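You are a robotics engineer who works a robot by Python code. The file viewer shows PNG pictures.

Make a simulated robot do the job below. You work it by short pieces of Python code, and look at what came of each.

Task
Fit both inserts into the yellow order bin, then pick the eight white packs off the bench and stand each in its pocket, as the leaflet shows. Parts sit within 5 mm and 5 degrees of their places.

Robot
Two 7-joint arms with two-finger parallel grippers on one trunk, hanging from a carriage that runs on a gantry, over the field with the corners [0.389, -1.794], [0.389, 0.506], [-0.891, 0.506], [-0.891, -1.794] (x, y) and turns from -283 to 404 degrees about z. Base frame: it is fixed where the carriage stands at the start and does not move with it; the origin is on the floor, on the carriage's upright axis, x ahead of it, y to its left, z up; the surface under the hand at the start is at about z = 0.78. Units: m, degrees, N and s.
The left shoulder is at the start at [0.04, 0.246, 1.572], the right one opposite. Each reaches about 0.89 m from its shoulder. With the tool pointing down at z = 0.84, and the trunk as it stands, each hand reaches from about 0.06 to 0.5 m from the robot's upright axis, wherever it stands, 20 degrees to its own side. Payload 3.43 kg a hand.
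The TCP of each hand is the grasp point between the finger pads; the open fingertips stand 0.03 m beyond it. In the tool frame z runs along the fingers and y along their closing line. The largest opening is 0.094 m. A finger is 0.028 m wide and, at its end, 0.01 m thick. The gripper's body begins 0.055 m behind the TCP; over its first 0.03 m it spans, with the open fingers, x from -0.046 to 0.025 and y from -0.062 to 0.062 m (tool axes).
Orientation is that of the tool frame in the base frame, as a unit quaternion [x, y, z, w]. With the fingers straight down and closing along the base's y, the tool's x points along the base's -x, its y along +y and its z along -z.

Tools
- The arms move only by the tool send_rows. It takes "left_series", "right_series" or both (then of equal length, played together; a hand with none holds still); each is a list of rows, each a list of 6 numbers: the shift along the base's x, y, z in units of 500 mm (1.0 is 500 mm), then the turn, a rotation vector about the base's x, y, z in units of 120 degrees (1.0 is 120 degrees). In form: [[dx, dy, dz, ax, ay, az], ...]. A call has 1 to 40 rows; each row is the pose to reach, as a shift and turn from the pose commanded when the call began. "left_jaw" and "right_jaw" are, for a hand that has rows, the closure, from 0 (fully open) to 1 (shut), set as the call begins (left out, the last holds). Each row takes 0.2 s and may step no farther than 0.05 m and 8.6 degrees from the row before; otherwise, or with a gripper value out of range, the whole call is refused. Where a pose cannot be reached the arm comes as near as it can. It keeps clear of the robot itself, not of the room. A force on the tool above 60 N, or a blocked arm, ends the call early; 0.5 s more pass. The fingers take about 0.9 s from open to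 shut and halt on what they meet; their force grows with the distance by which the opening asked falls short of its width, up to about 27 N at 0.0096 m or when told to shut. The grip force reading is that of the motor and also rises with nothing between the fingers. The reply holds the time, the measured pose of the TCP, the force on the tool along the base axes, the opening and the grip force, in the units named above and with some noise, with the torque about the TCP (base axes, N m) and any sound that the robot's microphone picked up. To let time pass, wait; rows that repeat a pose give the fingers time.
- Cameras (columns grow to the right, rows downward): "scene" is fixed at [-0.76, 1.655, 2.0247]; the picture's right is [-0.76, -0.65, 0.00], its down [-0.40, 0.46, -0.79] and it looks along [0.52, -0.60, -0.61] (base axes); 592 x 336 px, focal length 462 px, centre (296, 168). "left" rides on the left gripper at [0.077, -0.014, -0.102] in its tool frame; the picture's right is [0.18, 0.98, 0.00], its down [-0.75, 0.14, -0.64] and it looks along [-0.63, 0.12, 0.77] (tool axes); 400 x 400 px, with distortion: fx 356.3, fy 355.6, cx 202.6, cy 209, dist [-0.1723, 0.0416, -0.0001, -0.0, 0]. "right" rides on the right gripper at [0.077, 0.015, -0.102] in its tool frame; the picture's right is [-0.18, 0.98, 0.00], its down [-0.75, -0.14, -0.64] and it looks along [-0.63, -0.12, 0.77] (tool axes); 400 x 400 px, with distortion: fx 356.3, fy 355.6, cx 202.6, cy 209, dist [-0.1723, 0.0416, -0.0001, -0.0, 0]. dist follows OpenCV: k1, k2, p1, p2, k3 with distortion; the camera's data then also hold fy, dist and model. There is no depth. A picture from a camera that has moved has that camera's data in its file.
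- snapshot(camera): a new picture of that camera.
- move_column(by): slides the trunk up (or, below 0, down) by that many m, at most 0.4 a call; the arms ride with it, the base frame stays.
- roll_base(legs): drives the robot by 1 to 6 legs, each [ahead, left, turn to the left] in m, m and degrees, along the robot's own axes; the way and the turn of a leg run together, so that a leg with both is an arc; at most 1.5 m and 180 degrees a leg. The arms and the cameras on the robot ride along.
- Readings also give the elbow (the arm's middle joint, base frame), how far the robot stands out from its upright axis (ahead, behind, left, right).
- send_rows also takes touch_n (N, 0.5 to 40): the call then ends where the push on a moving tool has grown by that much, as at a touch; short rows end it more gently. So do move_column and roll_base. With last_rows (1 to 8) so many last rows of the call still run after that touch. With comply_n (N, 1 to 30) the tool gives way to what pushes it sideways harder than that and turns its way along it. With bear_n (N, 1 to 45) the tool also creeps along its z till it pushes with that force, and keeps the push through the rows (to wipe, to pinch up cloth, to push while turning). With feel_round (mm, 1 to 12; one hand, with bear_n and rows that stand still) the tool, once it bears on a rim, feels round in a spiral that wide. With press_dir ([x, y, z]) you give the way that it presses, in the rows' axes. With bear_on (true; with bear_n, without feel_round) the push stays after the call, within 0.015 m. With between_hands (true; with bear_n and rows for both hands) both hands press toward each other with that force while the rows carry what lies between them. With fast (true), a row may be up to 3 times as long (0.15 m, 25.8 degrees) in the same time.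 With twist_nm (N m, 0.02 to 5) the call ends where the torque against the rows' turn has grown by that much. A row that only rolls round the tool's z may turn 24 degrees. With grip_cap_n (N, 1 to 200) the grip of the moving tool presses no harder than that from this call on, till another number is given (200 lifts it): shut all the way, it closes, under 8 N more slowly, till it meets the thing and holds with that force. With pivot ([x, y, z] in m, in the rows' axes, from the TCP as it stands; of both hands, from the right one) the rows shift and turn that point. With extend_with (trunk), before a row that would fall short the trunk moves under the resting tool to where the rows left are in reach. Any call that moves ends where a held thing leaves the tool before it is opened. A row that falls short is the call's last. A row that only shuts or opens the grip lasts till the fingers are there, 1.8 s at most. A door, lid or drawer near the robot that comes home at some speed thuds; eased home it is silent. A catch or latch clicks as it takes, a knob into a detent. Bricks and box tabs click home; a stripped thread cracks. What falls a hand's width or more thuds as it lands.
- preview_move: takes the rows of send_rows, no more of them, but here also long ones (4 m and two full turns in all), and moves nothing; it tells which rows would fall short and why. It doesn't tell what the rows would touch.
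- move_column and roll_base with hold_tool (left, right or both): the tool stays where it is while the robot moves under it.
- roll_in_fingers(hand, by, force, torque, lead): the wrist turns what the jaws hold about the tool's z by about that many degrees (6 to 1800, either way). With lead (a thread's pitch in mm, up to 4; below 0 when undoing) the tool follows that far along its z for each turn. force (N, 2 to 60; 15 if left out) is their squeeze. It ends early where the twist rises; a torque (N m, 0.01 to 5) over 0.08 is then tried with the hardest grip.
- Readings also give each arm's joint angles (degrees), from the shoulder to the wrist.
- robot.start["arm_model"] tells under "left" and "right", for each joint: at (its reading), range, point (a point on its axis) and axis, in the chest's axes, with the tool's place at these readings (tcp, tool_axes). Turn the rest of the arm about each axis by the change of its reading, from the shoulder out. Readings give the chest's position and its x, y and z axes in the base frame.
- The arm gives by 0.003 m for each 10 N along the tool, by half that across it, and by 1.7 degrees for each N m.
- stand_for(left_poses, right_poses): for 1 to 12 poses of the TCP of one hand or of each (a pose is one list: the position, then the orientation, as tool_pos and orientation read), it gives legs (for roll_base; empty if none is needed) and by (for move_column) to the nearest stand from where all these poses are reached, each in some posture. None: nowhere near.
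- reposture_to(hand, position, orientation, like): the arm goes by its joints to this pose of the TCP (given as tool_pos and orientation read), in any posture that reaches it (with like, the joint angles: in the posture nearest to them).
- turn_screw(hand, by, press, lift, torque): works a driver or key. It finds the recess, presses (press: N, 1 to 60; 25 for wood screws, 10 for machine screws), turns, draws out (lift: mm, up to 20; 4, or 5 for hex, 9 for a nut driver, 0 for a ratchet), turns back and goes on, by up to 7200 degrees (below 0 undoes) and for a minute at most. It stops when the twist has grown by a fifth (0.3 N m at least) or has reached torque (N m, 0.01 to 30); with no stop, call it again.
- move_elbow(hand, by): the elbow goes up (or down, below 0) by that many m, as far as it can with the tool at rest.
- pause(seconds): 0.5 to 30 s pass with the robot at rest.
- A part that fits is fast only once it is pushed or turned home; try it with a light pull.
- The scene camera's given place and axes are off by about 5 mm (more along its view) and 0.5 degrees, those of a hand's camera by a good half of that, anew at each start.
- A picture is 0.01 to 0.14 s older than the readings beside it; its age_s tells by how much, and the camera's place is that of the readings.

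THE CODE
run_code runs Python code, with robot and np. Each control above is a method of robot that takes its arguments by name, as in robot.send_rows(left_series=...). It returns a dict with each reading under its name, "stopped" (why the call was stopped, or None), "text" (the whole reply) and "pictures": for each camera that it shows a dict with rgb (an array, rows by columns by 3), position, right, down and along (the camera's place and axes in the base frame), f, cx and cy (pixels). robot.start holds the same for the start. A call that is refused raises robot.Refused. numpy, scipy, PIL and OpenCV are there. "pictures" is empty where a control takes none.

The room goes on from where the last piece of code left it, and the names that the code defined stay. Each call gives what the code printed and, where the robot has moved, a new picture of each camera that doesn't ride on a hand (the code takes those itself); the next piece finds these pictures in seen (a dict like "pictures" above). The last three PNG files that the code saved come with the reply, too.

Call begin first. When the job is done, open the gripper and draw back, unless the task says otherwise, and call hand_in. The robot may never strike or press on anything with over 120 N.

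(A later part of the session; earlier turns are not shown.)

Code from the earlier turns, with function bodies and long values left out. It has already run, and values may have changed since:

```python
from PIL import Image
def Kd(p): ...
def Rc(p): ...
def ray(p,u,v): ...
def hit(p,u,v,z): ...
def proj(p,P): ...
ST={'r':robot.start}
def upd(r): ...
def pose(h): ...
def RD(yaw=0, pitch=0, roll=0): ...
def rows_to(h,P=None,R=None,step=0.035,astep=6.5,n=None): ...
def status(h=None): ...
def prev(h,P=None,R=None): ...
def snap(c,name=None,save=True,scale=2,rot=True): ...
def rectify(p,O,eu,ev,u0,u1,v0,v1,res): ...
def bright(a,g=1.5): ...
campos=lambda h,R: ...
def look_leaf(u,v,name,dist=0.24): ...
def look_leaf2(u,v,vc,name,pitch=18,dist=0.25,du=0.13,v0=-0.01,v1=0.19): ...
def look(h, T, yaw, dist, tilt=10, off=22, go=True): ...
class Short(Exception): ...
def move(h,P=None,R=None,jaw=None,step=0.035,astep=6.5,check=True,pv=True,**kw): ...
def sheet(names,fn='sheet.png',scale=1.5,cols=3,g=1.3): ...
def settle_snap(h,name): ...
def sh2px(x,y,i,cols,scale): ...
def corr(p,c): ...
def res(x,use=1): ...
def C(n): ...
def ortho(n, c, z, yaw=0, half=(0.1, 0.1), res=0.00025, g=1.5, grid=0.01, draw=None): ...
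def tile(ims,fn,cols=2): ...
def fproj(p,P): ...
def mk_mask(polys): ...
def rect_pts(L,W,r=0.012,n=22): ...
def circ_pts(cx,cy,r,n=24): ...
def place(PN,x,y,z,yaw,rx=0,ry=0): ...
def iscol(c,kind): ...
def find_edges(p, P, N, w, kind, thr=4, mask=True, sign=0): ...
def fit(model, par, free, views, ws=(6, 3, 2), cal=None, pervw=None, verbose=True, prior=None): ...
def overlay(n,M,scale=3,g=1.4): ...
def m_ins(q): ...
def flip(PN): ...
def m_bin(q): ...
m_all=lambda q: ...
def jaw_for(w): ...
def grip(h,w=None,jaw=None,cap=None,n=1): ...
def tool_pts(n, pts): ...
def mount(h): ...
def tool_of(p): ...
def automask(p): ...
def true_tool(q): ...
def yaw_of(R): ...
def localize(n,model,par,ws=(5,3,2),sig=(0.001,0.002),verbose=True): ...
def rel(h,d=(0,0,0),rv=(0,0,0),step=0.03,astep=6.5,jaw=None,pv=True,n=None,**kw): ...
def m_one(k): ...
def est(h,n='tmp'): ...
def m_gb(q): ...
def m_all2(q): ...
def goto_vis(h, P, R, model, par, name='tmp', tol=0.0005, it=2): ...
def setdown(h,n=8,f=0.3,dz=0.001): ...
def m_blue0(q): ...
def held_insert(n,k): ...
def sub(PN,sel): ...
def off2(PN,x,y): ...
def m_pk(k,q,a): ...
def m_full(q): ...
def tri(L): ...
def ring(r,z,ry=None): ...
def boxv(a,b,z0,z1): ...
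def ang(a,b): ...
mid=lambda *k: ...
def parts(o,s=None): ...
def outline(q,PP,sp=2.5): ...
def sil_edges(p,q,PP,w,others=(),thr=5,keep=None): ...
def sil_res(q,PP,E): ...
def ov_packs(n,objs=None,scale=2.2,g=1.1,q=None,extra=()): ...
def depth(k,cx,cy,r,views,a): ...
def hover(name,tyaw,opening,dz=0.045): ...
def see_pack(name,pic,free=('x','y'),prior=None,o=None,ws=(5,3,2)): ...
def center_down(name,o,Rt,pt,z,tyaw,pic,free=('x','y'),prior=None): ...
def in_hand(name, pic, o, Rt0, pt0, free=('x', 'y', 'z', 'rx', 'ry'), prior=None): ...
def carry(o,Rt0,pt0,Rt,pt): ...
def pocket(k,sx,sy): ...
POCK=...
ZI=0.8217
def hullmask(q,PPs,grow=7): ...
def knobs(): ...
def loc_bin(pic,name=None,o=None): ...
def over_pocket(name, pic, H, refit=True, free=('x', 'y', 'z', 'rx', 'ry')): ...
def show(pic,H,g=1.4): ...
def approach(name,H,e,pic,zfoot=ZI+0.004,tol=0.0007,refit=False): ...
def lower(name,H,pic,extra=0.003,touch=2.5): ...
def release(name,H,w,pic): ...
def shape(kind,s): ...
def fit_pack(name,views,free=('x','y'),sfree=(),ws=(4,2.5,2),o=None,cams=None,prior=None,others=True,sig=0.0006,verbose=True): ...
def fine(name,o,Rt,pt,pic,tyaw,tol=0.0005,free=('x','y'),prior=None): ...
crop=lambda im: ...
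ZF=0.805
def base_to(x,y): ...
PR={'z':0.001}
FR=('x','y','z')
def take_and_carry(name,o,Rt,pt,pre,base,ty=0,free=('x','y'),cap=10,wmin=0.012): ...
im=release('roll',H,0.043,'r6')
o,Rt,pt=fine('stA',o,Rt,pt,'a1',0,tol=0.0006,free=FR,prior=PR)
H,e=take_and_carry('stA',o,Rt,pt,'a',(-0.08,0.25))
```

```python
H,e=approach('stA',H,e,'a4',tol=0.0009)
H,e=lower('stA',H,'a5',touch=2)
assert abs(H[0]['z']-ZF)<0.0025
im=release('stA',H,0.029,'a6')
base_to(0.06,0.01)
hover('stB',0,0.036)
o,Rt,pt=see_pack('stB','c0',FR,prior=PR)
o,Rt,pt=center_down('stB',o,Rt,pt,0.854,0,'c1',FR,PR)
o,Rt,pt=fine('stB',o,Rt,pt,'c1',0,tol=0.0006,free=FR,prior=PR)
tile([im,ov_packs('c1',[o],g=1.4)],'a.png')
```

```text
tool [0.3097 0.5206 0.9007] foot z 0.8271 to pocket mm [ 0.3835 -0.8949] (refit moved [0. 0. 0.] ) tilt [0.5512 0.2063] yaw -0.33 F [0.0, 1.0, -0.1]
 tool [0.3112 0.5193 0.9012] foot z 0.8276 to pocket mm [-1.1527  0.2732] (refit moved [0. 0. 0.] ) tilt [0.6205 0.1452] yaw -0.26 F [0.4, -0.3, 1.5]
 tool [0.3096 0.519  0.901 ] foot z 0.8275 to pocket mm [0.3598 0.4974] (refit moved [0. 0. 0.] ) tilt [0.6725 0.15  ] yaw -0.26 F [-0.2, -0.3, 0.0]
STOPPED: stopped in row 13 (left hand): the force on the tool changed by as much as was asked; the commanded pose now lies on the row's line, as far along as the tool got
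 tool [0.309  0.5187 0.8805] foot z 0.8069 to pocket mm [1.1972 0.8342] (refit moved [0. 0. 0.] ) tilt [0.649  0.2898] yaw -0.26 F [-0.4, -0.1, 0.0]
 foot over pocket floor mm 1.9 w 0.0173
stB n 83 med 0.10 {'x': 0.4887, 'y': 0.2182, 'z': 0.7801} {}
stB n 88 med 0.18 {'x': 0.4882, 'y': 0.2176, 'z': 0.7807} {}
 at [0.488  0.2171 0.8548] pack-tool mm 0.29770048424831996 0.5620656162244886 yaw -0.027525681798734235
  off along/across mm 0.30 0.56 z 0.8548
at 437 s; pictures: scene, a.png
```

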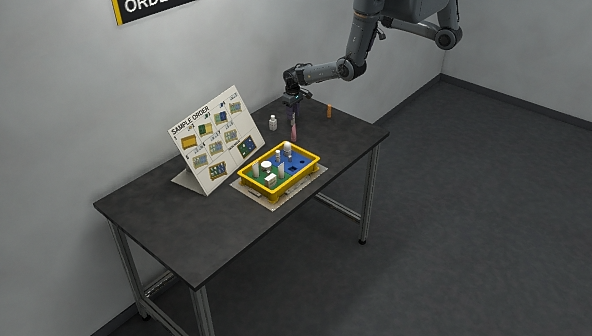

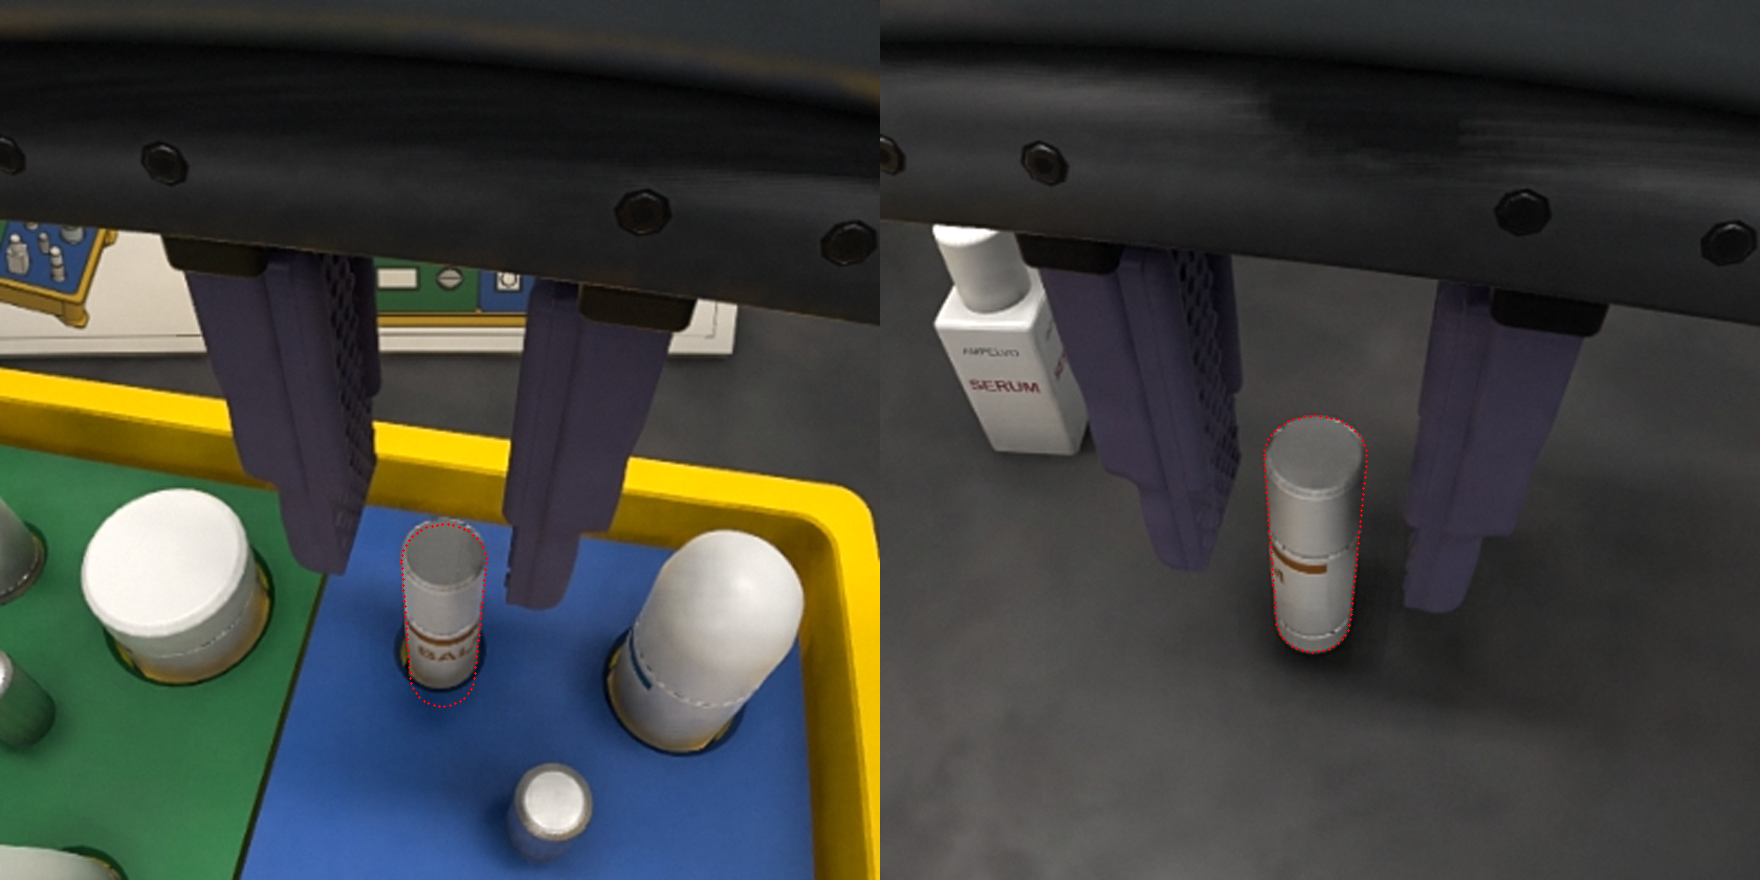

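```python
H,e=take_and_carry('stB',o,Rt,pt,'c',(-0.15,0.21))
```

```text
left pos [0.4882 0.2172 0.8541] yaw -0.5 z [-0.004 -0.006 -1.   ] F [-0.9, -0.4, 0.3] M [0.01, -0.01, 0.0] w 0.0174 gf 7.9 q [5.6, -1.9, -4.1, 63.4, 3.4, -69.2, 0.4]
base [0.0646, 0.0096, 0.4] chest [0.0613, 0.0082, 1.5359] t 438.8
stB n 35 med 0.13 {'x': 0.4879, 'y': 0.2164} {}
 foot-tool mm [  0.4411  -0.6744 -74.1136] tilt deg [-0.0663 -0.0177] yaw-tool 0.03
left pos [0.2281 0.4605 0.9164] yaw 0.2 z [-0.004 -0.    -1.   ] F [-0.2, 0.3, 1.0] M [0.02, 0.01, 0.01] w 0.0174 gf 8.3 q [-6.9, -0.6, 0.9, 87.3, 2.7, -80.7, -3.9]
base [-0.15, 0.2045, 0.3] chest [-0.1506, 0.2049, 1.5366] t 447.0
 tool [0.2276 0.4603 0.9149] foot z 0.8408 to pocket mm [ 0.4805 -1.856 ] (refit moved [0. 0. 0.] ) tilt [0.1197 0.0971] yaw 0.18 F [0.9, 0.5, -1.5]
at 447 s; pictures: scene, a.png
```

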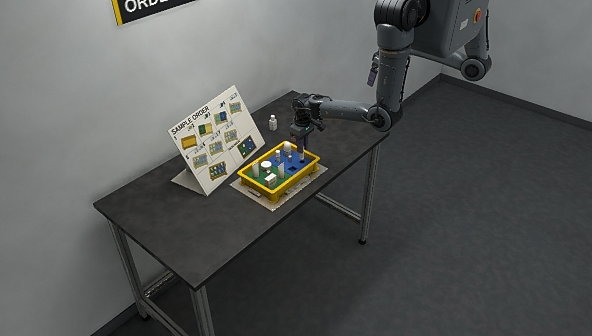

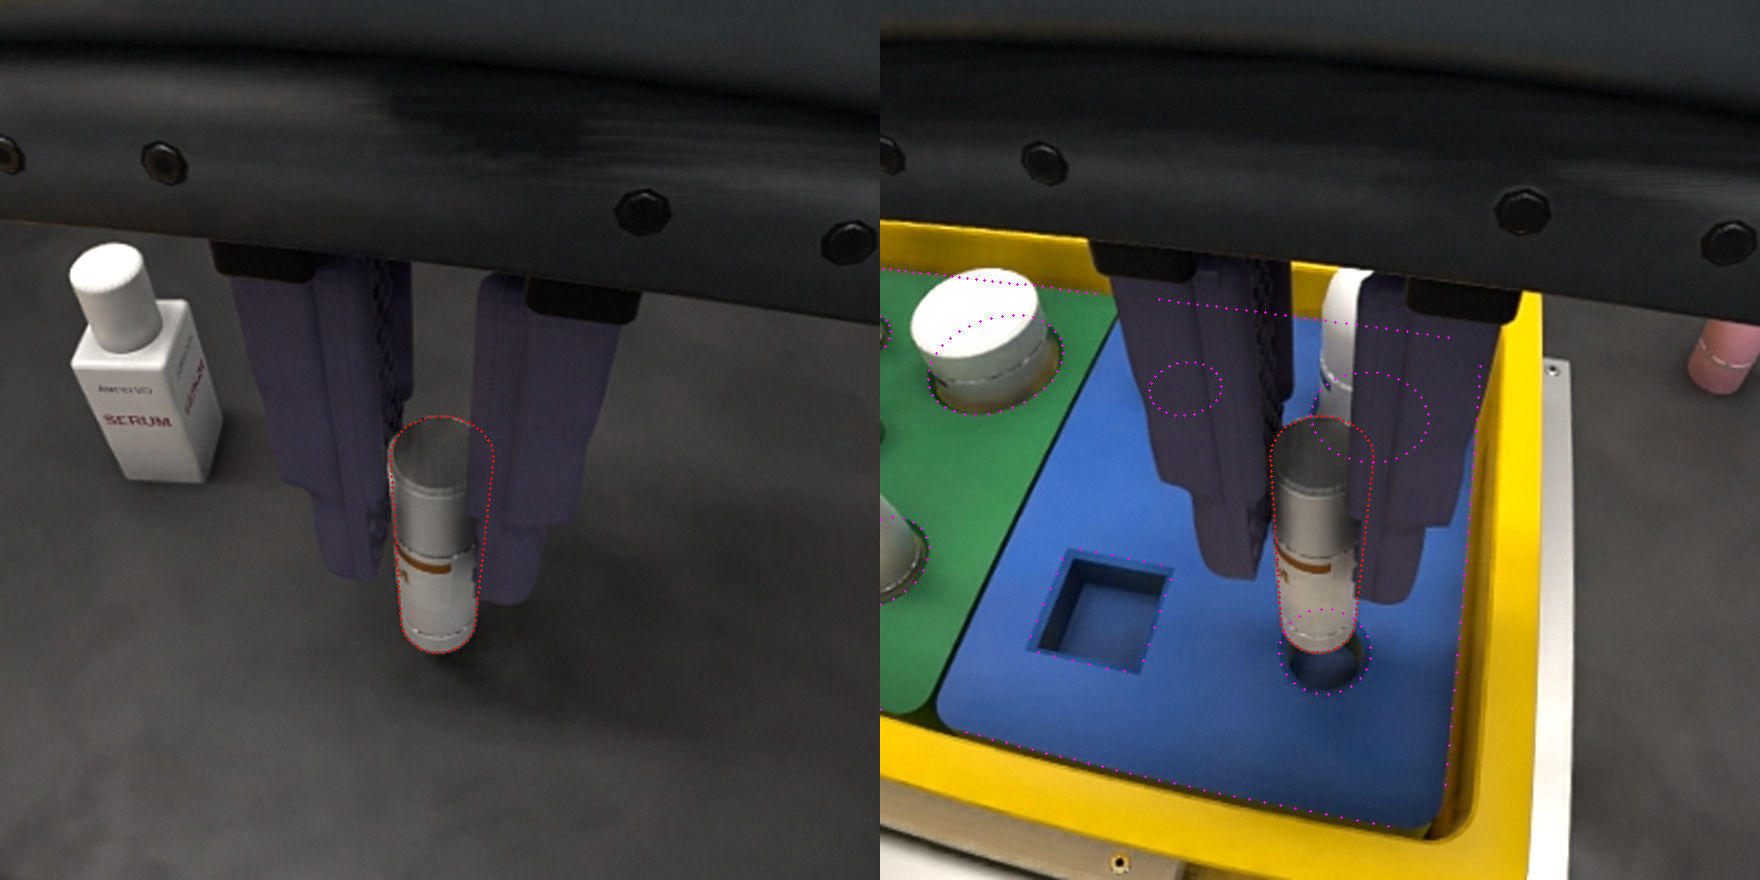

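```python
H,e=approach('stB',H,e,'c4',tol=0.0009)
H,e=lower('stB',H,'c5',touch=2)
assert abs(H[0]['z']-ZF)<0.0025
im=release('stB',H,0.029,'c6')
lc=hit(C('a3'),*sh2px(1612,358,1,2,2.2),0.781); print('leaflet corner',lc)
assert lc[1]>0.395
move('left',[0.26,0.40,0.97],RD(7.2))
base_to(0.10,0.07)
FB=('x','y','z','yaw')
hover('bottle',7.2,0.044)
o,Rt,pt=see_pack('bottle','s0',FB,prior=PR); print(pt); status('left')
tile([im,ov_packs('s0',[o],g=1.4)],'a.png')
```

```text
tool [0.2276 0.4601 0.9014] foot z 0.8273 to pocket mm [ 0.4874 -1.7271] (refit moved [0. 0. 0.] ) tilt [0.1175 0.1304] yaw 0.15 F [0.0, 0.1, 0.1]
 tool [0.2288 0.4579 0.9021] foot z 0.8280 to pocket mm [-0.6737  0.499 ] (refit moved [0. 0. 0.] ) tilt [0.1147 0.1736] yaw 0.16 F [0.4, 0.0, 0.6]
STOPPED: stopped in row 5 (left hand): the force on the tool changed by as much as was asked; the commanded pose now lies on the row's line, as far along as the tool got
 tool [0.2282 0.4562 0.8956] foot z 0.8215 to pocket mm [-0.0677  2.0059] (refit moved [0. 0. 0.] ) tilt [0.2424 0.1901] yaw 0.19 F [-0.5, -0.1, 0.1]
 foot over pocket floor mm 16.5 w 0.0173
Traceback (most recent call last):
  File "code62", line 4, in <module>
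    assert abs(H[0]['z']-ZF)<0.0025
           ^^^^^^^^^^^^^^^^^^^^^^^^
AssertionError
at 452 s; pictures: scene
```

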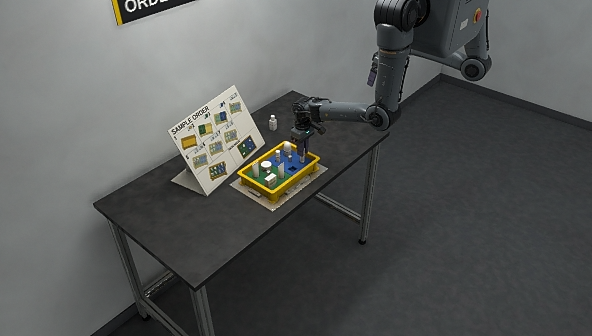

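```python
i1=crop(show('c5',H))
rel('left',[0,0.0015,0.001])
H,e=over_pocket('stB','c5b',H,refit=False)
tile([i1,crop(show('c5b',H))],'a.png')
```

```text
tool [0.2286 0.4567 0.8964] foot z 0.8223 to pocket mm [-0.31   1.528] (refit moved [0. 0. 0.] ) tilt [0.216  0.2443] yaw 0.15 F [0.3, -0.4, -0.2]
at 454 s; pictures: scene, a.png
```

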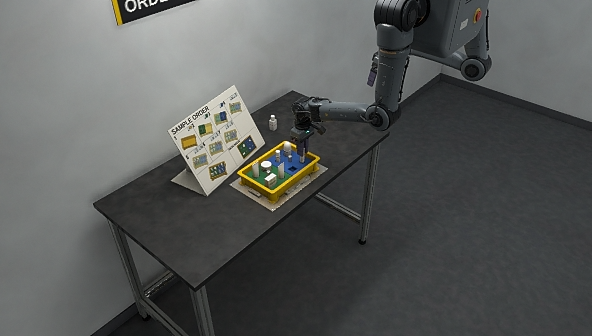

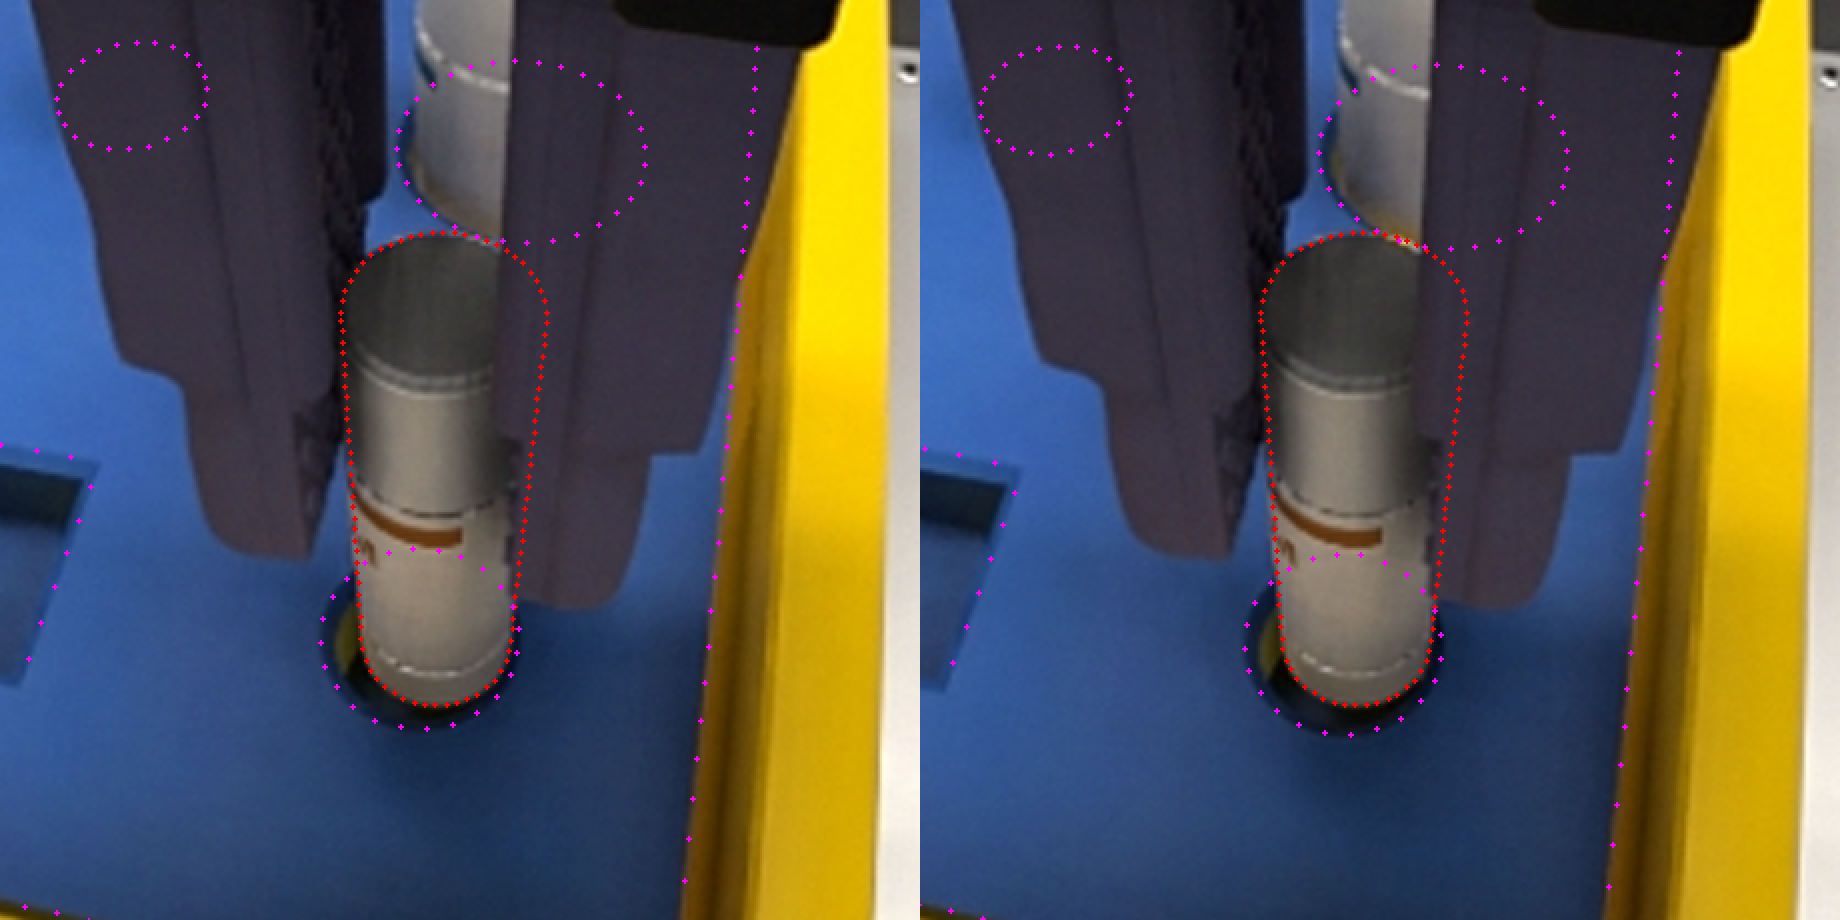

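```python
H,e=approach('stB',H,e,'c4',zfoot=ZI+0.001,tol=0.0008)
H,e=lower('stB',H,'c5',touch=2)
Image.fromarray(show('c5',H)).save('a.png')
```

```text
tool [0.2276 0.4587 0.8971] foot z 0.8230 to pocket mm [ 0.7594 -0.3747] (refit moved [0. 0. 0.] ) tilt [0.2066 0.34  ] yaw 0.10 F [-1.0, -0.7, 0.7]
 tool [0.2286 0.4588 0.8969] foot z 0.8228 to pocket mm [-0.6158 -0.6762] (refit moved [0. 0. 0.] ) tilt [0.3513 0.0087] yaw 0.18 F [0.1, 0.0, 0.1]
 tool [0.2278 0.458  0.8967] foot z 0.8226 to pocket mm [0.1399 0.0194] (refit moved [0. 0. 0.] ) tilt [ 0.3966 -0.0165] yaw 0.17 F [0.2, -0.8, -1.4]
STOPPED: stopped in row 10 (left hand): the force on the tool changed by as much as was asked; the commanded pose now lies on the row's line, as far along as the tool got
 tool [0.2279 0.4585 0.8808] foot z 0.8067 to pocket mm [-0.289  -0.1102] (refit moved [0. 0. 0.] ) tilt [ 0.1444 -0.2674] yaw 0.13 F [0.4, 0.0, -1.2]
 foot over pocket floor mm 1.7 w 0.0173
at 460 s; pictures: scene, a.png
```

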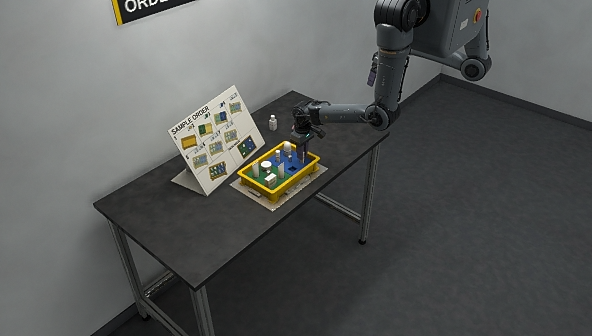

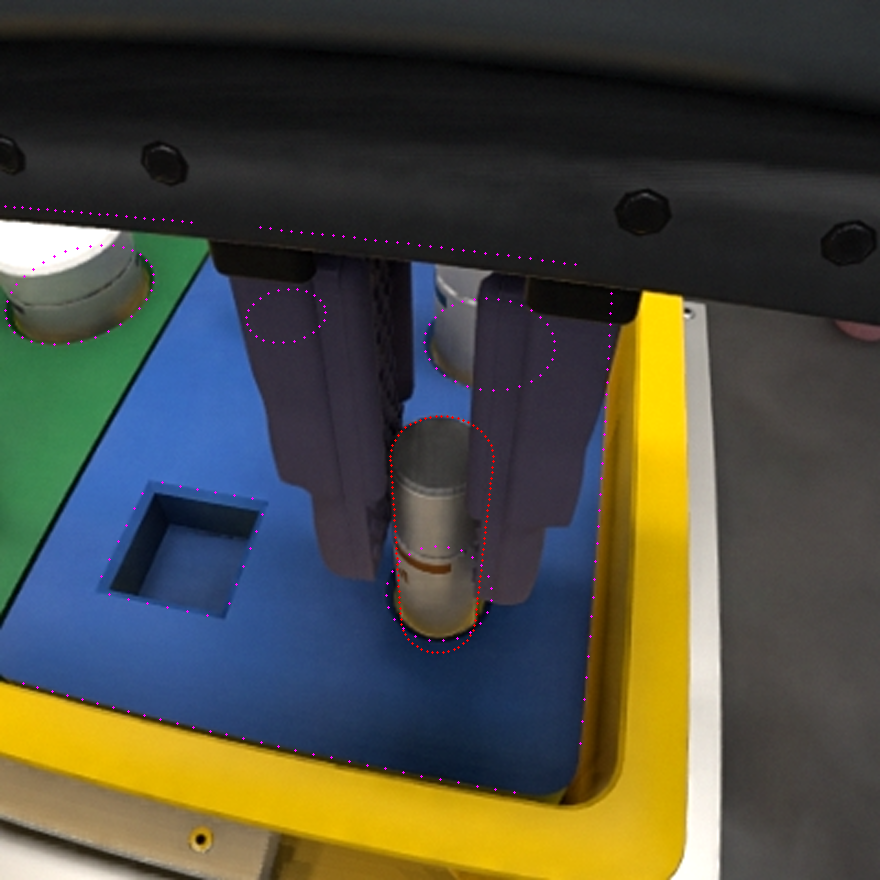

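```python
im=release('stB',H,0.029,'c6')
lc=hit(C('a3'),*sh2px(1612,358,1,2,2.2),0.781); print('leaflet corner',lc)
assert lc[1]>0.395
move('left',[0.26,0.42,0.97],RD(7.2))
base_to(0.10,0.07)
FB=('x','y','z','yaw')
hover('bottle',7.2,0.044)
o,Rt,pt=see_pack('bottle','s0',FB,prior=PR); print(pt); status('left')
tile([im,ov_packs('s0',[o],g=1.4)],'a.png')
```

```text
leaflet corner [0.4827 0.4203 0.781 ]
bottle n 100 med 0.24 {'x': 0.5358, 'y': 0.3076, 'z': 0.7807, 'yaw': 7.2365} {}
[0.5357 0.3075 0.8985]
left pos [0.5375 0.3075 0.8972] yaw 7.0 z [-0.0018 -0.0041 -1.    ] F [0.7, 0.2, 1.0] M [0.04, -0.02, 0.0] w 0.0445 gf 0.0 q [4.0, -1.6, -1.9, 72.7, 5.6, -76.6, 2.9]
base [0.0983, 0.0736, 0.7] chest [0.1001, 0.0746, 1.5364] t 469.3
at 469 s; pictures: scene, a.png
```

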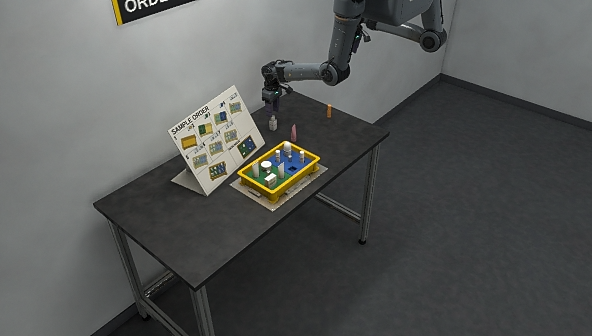

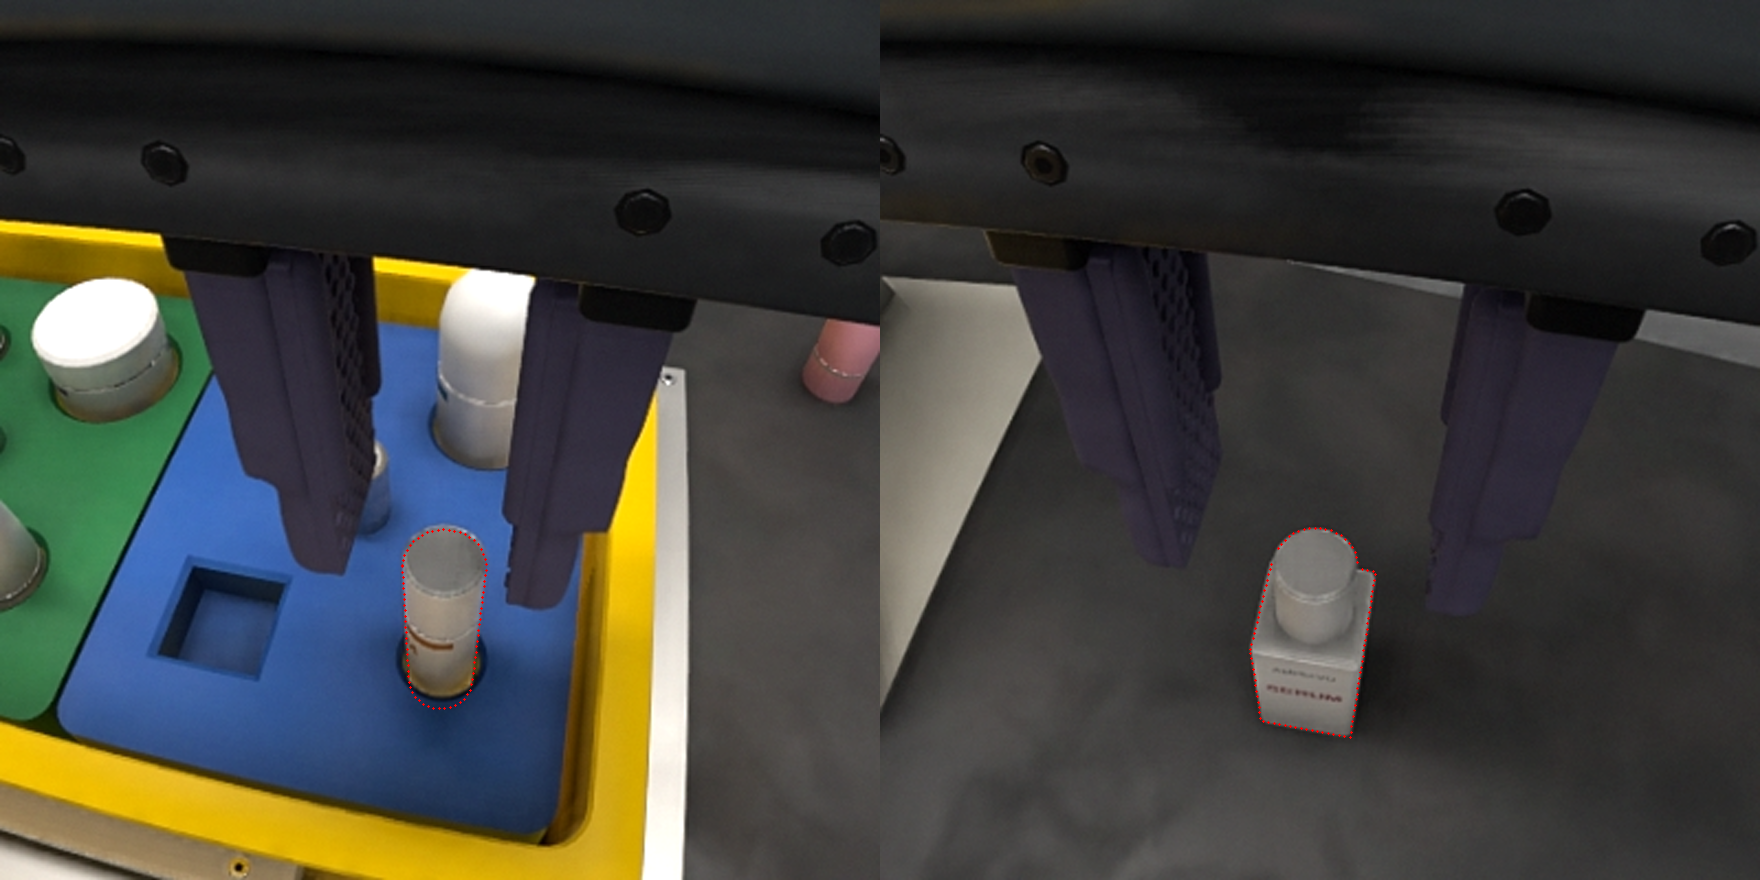

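```python
o,Rt,pt=center_down('bottle',o,Rt,pt,0.846,7.2,'s1',FB,PR)
o,Rt,pt=fine('bottle',o,Rt,pt,'s1',7.2,tol=0.0007,free=FB,prior=PR)
H,e=take_and_carry('bottle',o,Rt,pt,'s',(-0.15,0.26),wmin=0.022)
```

```text
bottle n 137 med 0.22 {'x': 0.5363, 'y': 0.3081, 'z': 0.7792, 'yaw': 7.6871} {}
 at [0.5361 0.3077 0.8453] pack-tool mm 0.2102464194635445 0.3412886785962299 yaw 7.016580861993479
  off along/across mm 0.25 0.31 z 0.8453
left pos [0.5369 0.3076 0.8458] yaw 7.5 z [-0.0024  0.0059 -1.    ] F [0.1, 0.0, -0.1] M [0.0, -0.03, 0.0] w 0.0253 gf 7.9 q [8.1, -2.0, -1.5, 58.7, 5.5, -66.8, 3.6]
base [0.0983, 0.0736, 0.7] chest [0.1001, 0.0746, 1.5364] t 474.8
bottle n 56 med 0.22 {'x': 0.5355, 'y': 0.3079} {}
 foot-tool mm [  0.4127   0.2061 -66.106 ] tilt deg [ 0.5673 -0.0198] yaw-tool 0.67
left pos [0.2261 0.5196 0.9094] yaw 0.2 z [-0.004 -0.006 -1.   ] F [-0.2, 1.2, -0.1] M [-0.02, -0.03, -0.07] w 0.0253 gf 8.2 q [-7.1, -1.1, 1.8, 86.5, 2.4, -79.7, -4.4]
base [-0.1541, 0.2647, 0.5] chest [-0.1499, 0.2644, 1.5369] t 484.7
 tool [0.2251 0.5189 0.9091] foot z 0.8430 to pocket mm [3.2817 1.7671] (refit moved [0. 0. 0.] ) tilt [-0.2084  0.36  ] yaw 0.75 F [-0.1, -0.4, -0.6]
at 485 s; pictures: scene, a.png
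```

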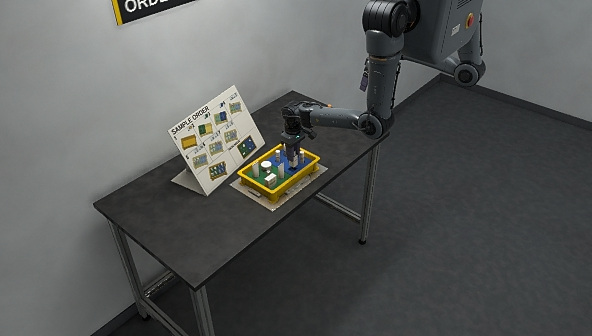

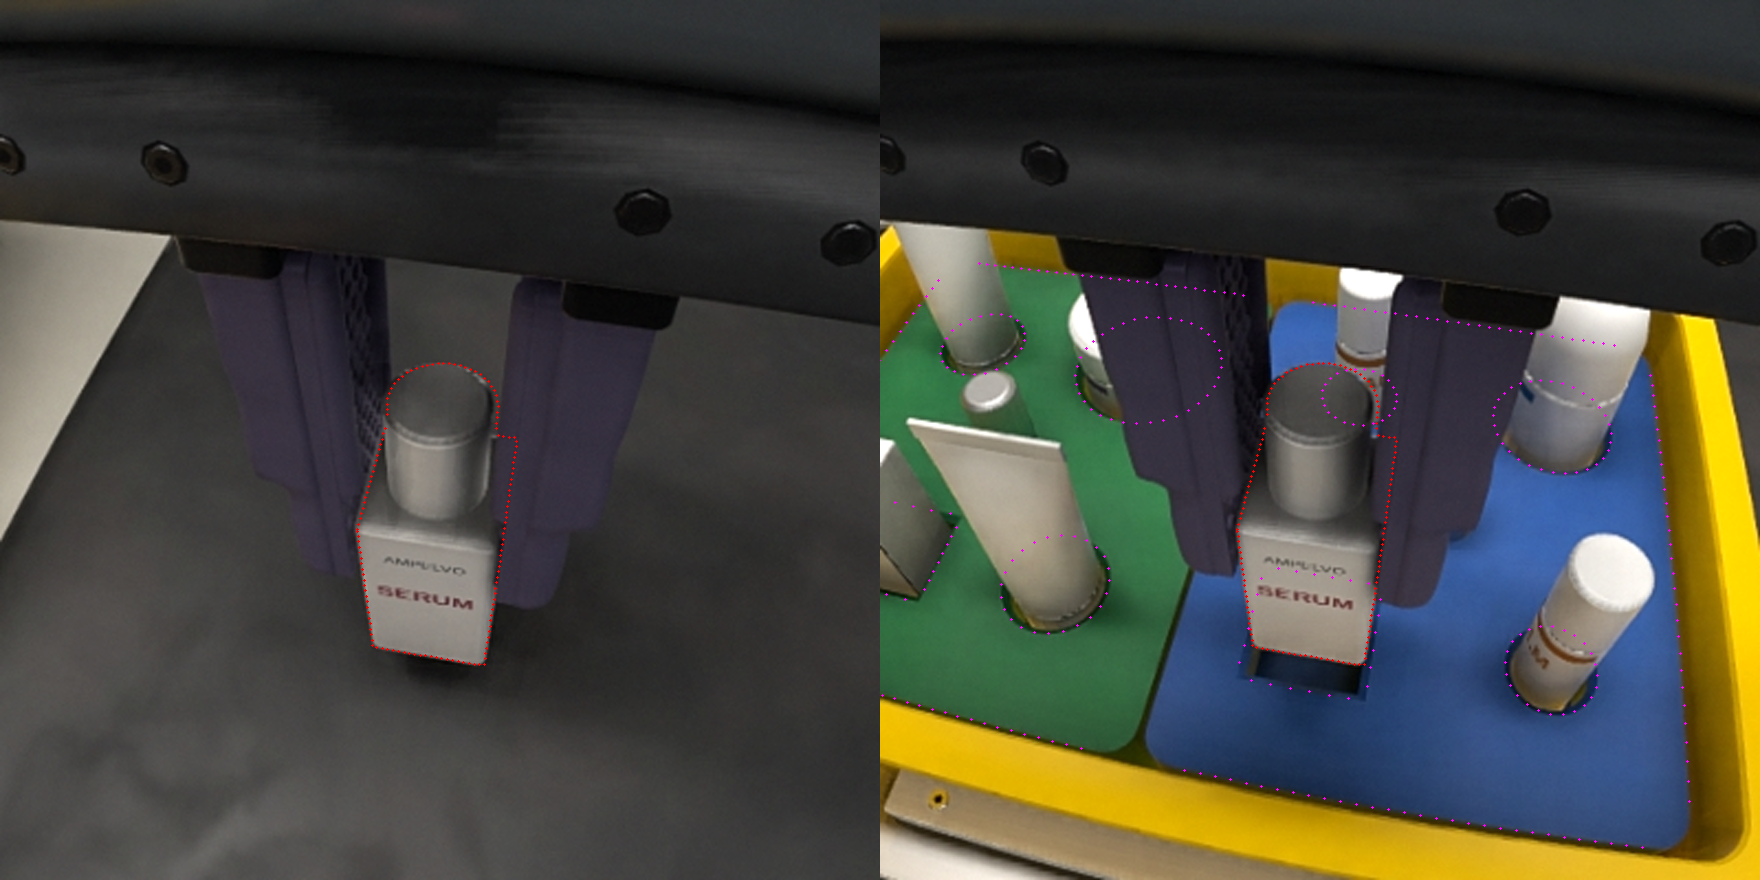

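```python
H,e=approach('bottle',H,e,'s4',zfoot=ZI+0.003,tol=0.0008); i1=show('s4',H)
H,e=lower('bottle',H,'s5',touch=2)
tile([i1,show('s5',H)],'a.png')
```

```text
tool [0.2294 0.5207 0.891 ] foot z 0.8249 to pocket mm [-1.2854 -0.2826] (refit moved [0. 0. 0.] ) tilt [0.0722 0.0789] yaw 0.76 F [0.1, 0.1, -0.3]
 tool [0.2286 0.5199 0.8898] foot z 0.8237 to pocket mm [-0.3376  0.4248] (refit moved [0. 0. 0.] ) tilt [0.0915 0.2204] yaw 0.75 F [-0.3, -0.2, 0.4]
STOPPED: stopped in row 11 (left hand): the force on the tool changed by as much as was asked; the commanded pose now lies on the row's line, as far along as the tool got
 tool [0.2287 0.5199 0.8726] foot z 0.8065 to pocket mm [-0.4465  0.4253] (refit moved [0. 0. 0.] ) tilt [0.0824 0.2388] yaw 0.72 F [0.3, 0.2, 0.7]
 foot over pocket floor mm 1.5 w 0.0253
at 491 s; pictures: scene, a.png
```

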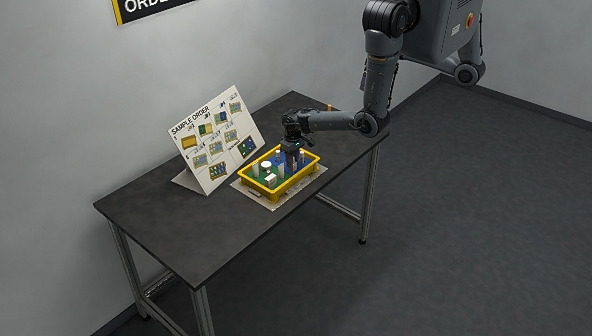

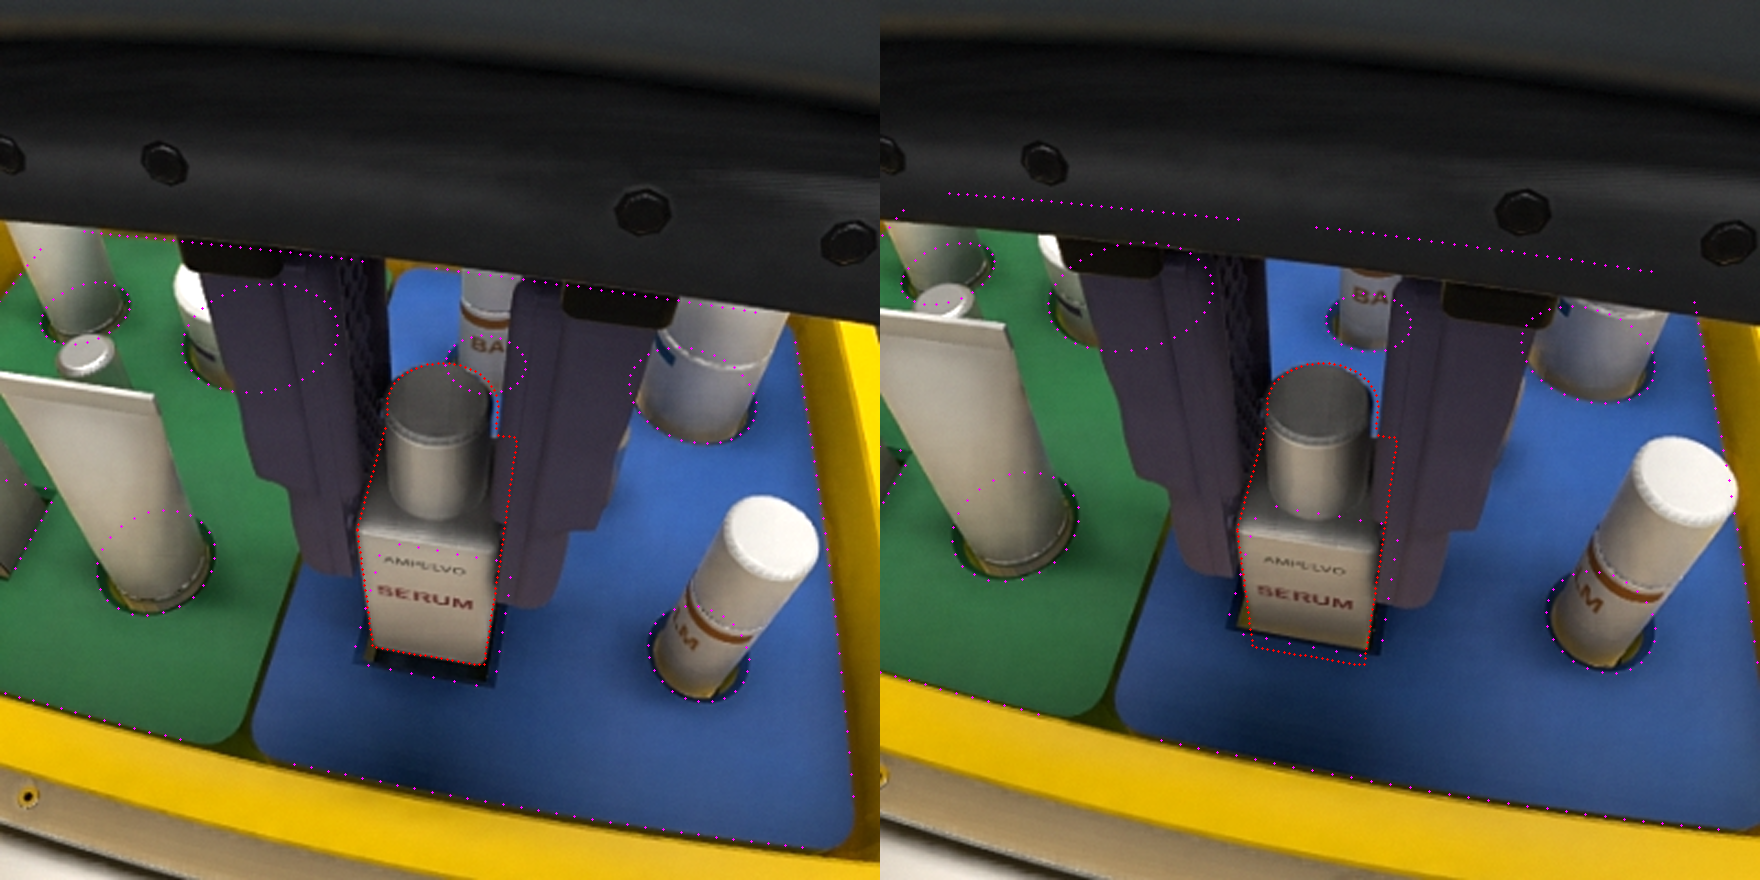

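```python
im=release('bottle',H,0.036,'s6')
move('left',[0.228,0.52,1.0],RD(0),jaw=0)
views=[('f0',[0.21,0.555,1.02],RD(-10,0)),('f1',[0.22,0.62,0.99],RD(-10,0)),('f2',[0.22,0.49,0.99],RD(-10,0)),('f3',[0.27,0.65,1.0],RD(-100,0)),('f4',[0.27,0.55,1.0],RD(-100,0)),('f5',[0.27,0.56,1.0],RD(30,0)),('f6',[0.27,0.56,1.0],RD(80,0)),('f7',[0.27,0.44,1.0],RD(80,0))]
VF=[]
for n,P,R in views:
    try:
        move('left',P,R); settle_snap('left',n); VF.append(n)
    except Short as e: print(n,e)
sheet(VF[:4],'s1.png',cols=2,scale=2.2,g=1.1); sheet(VF[4:],'s2.png',cols=2,scale=2.2,g=1.1)
```

```text
OFF by [ 0.0033 -0.0026  0.0018]
OFF by [ 0.0014 -0.0037  0.0015]
at 516 s; pictures: scene, s1.png, s2.png
```

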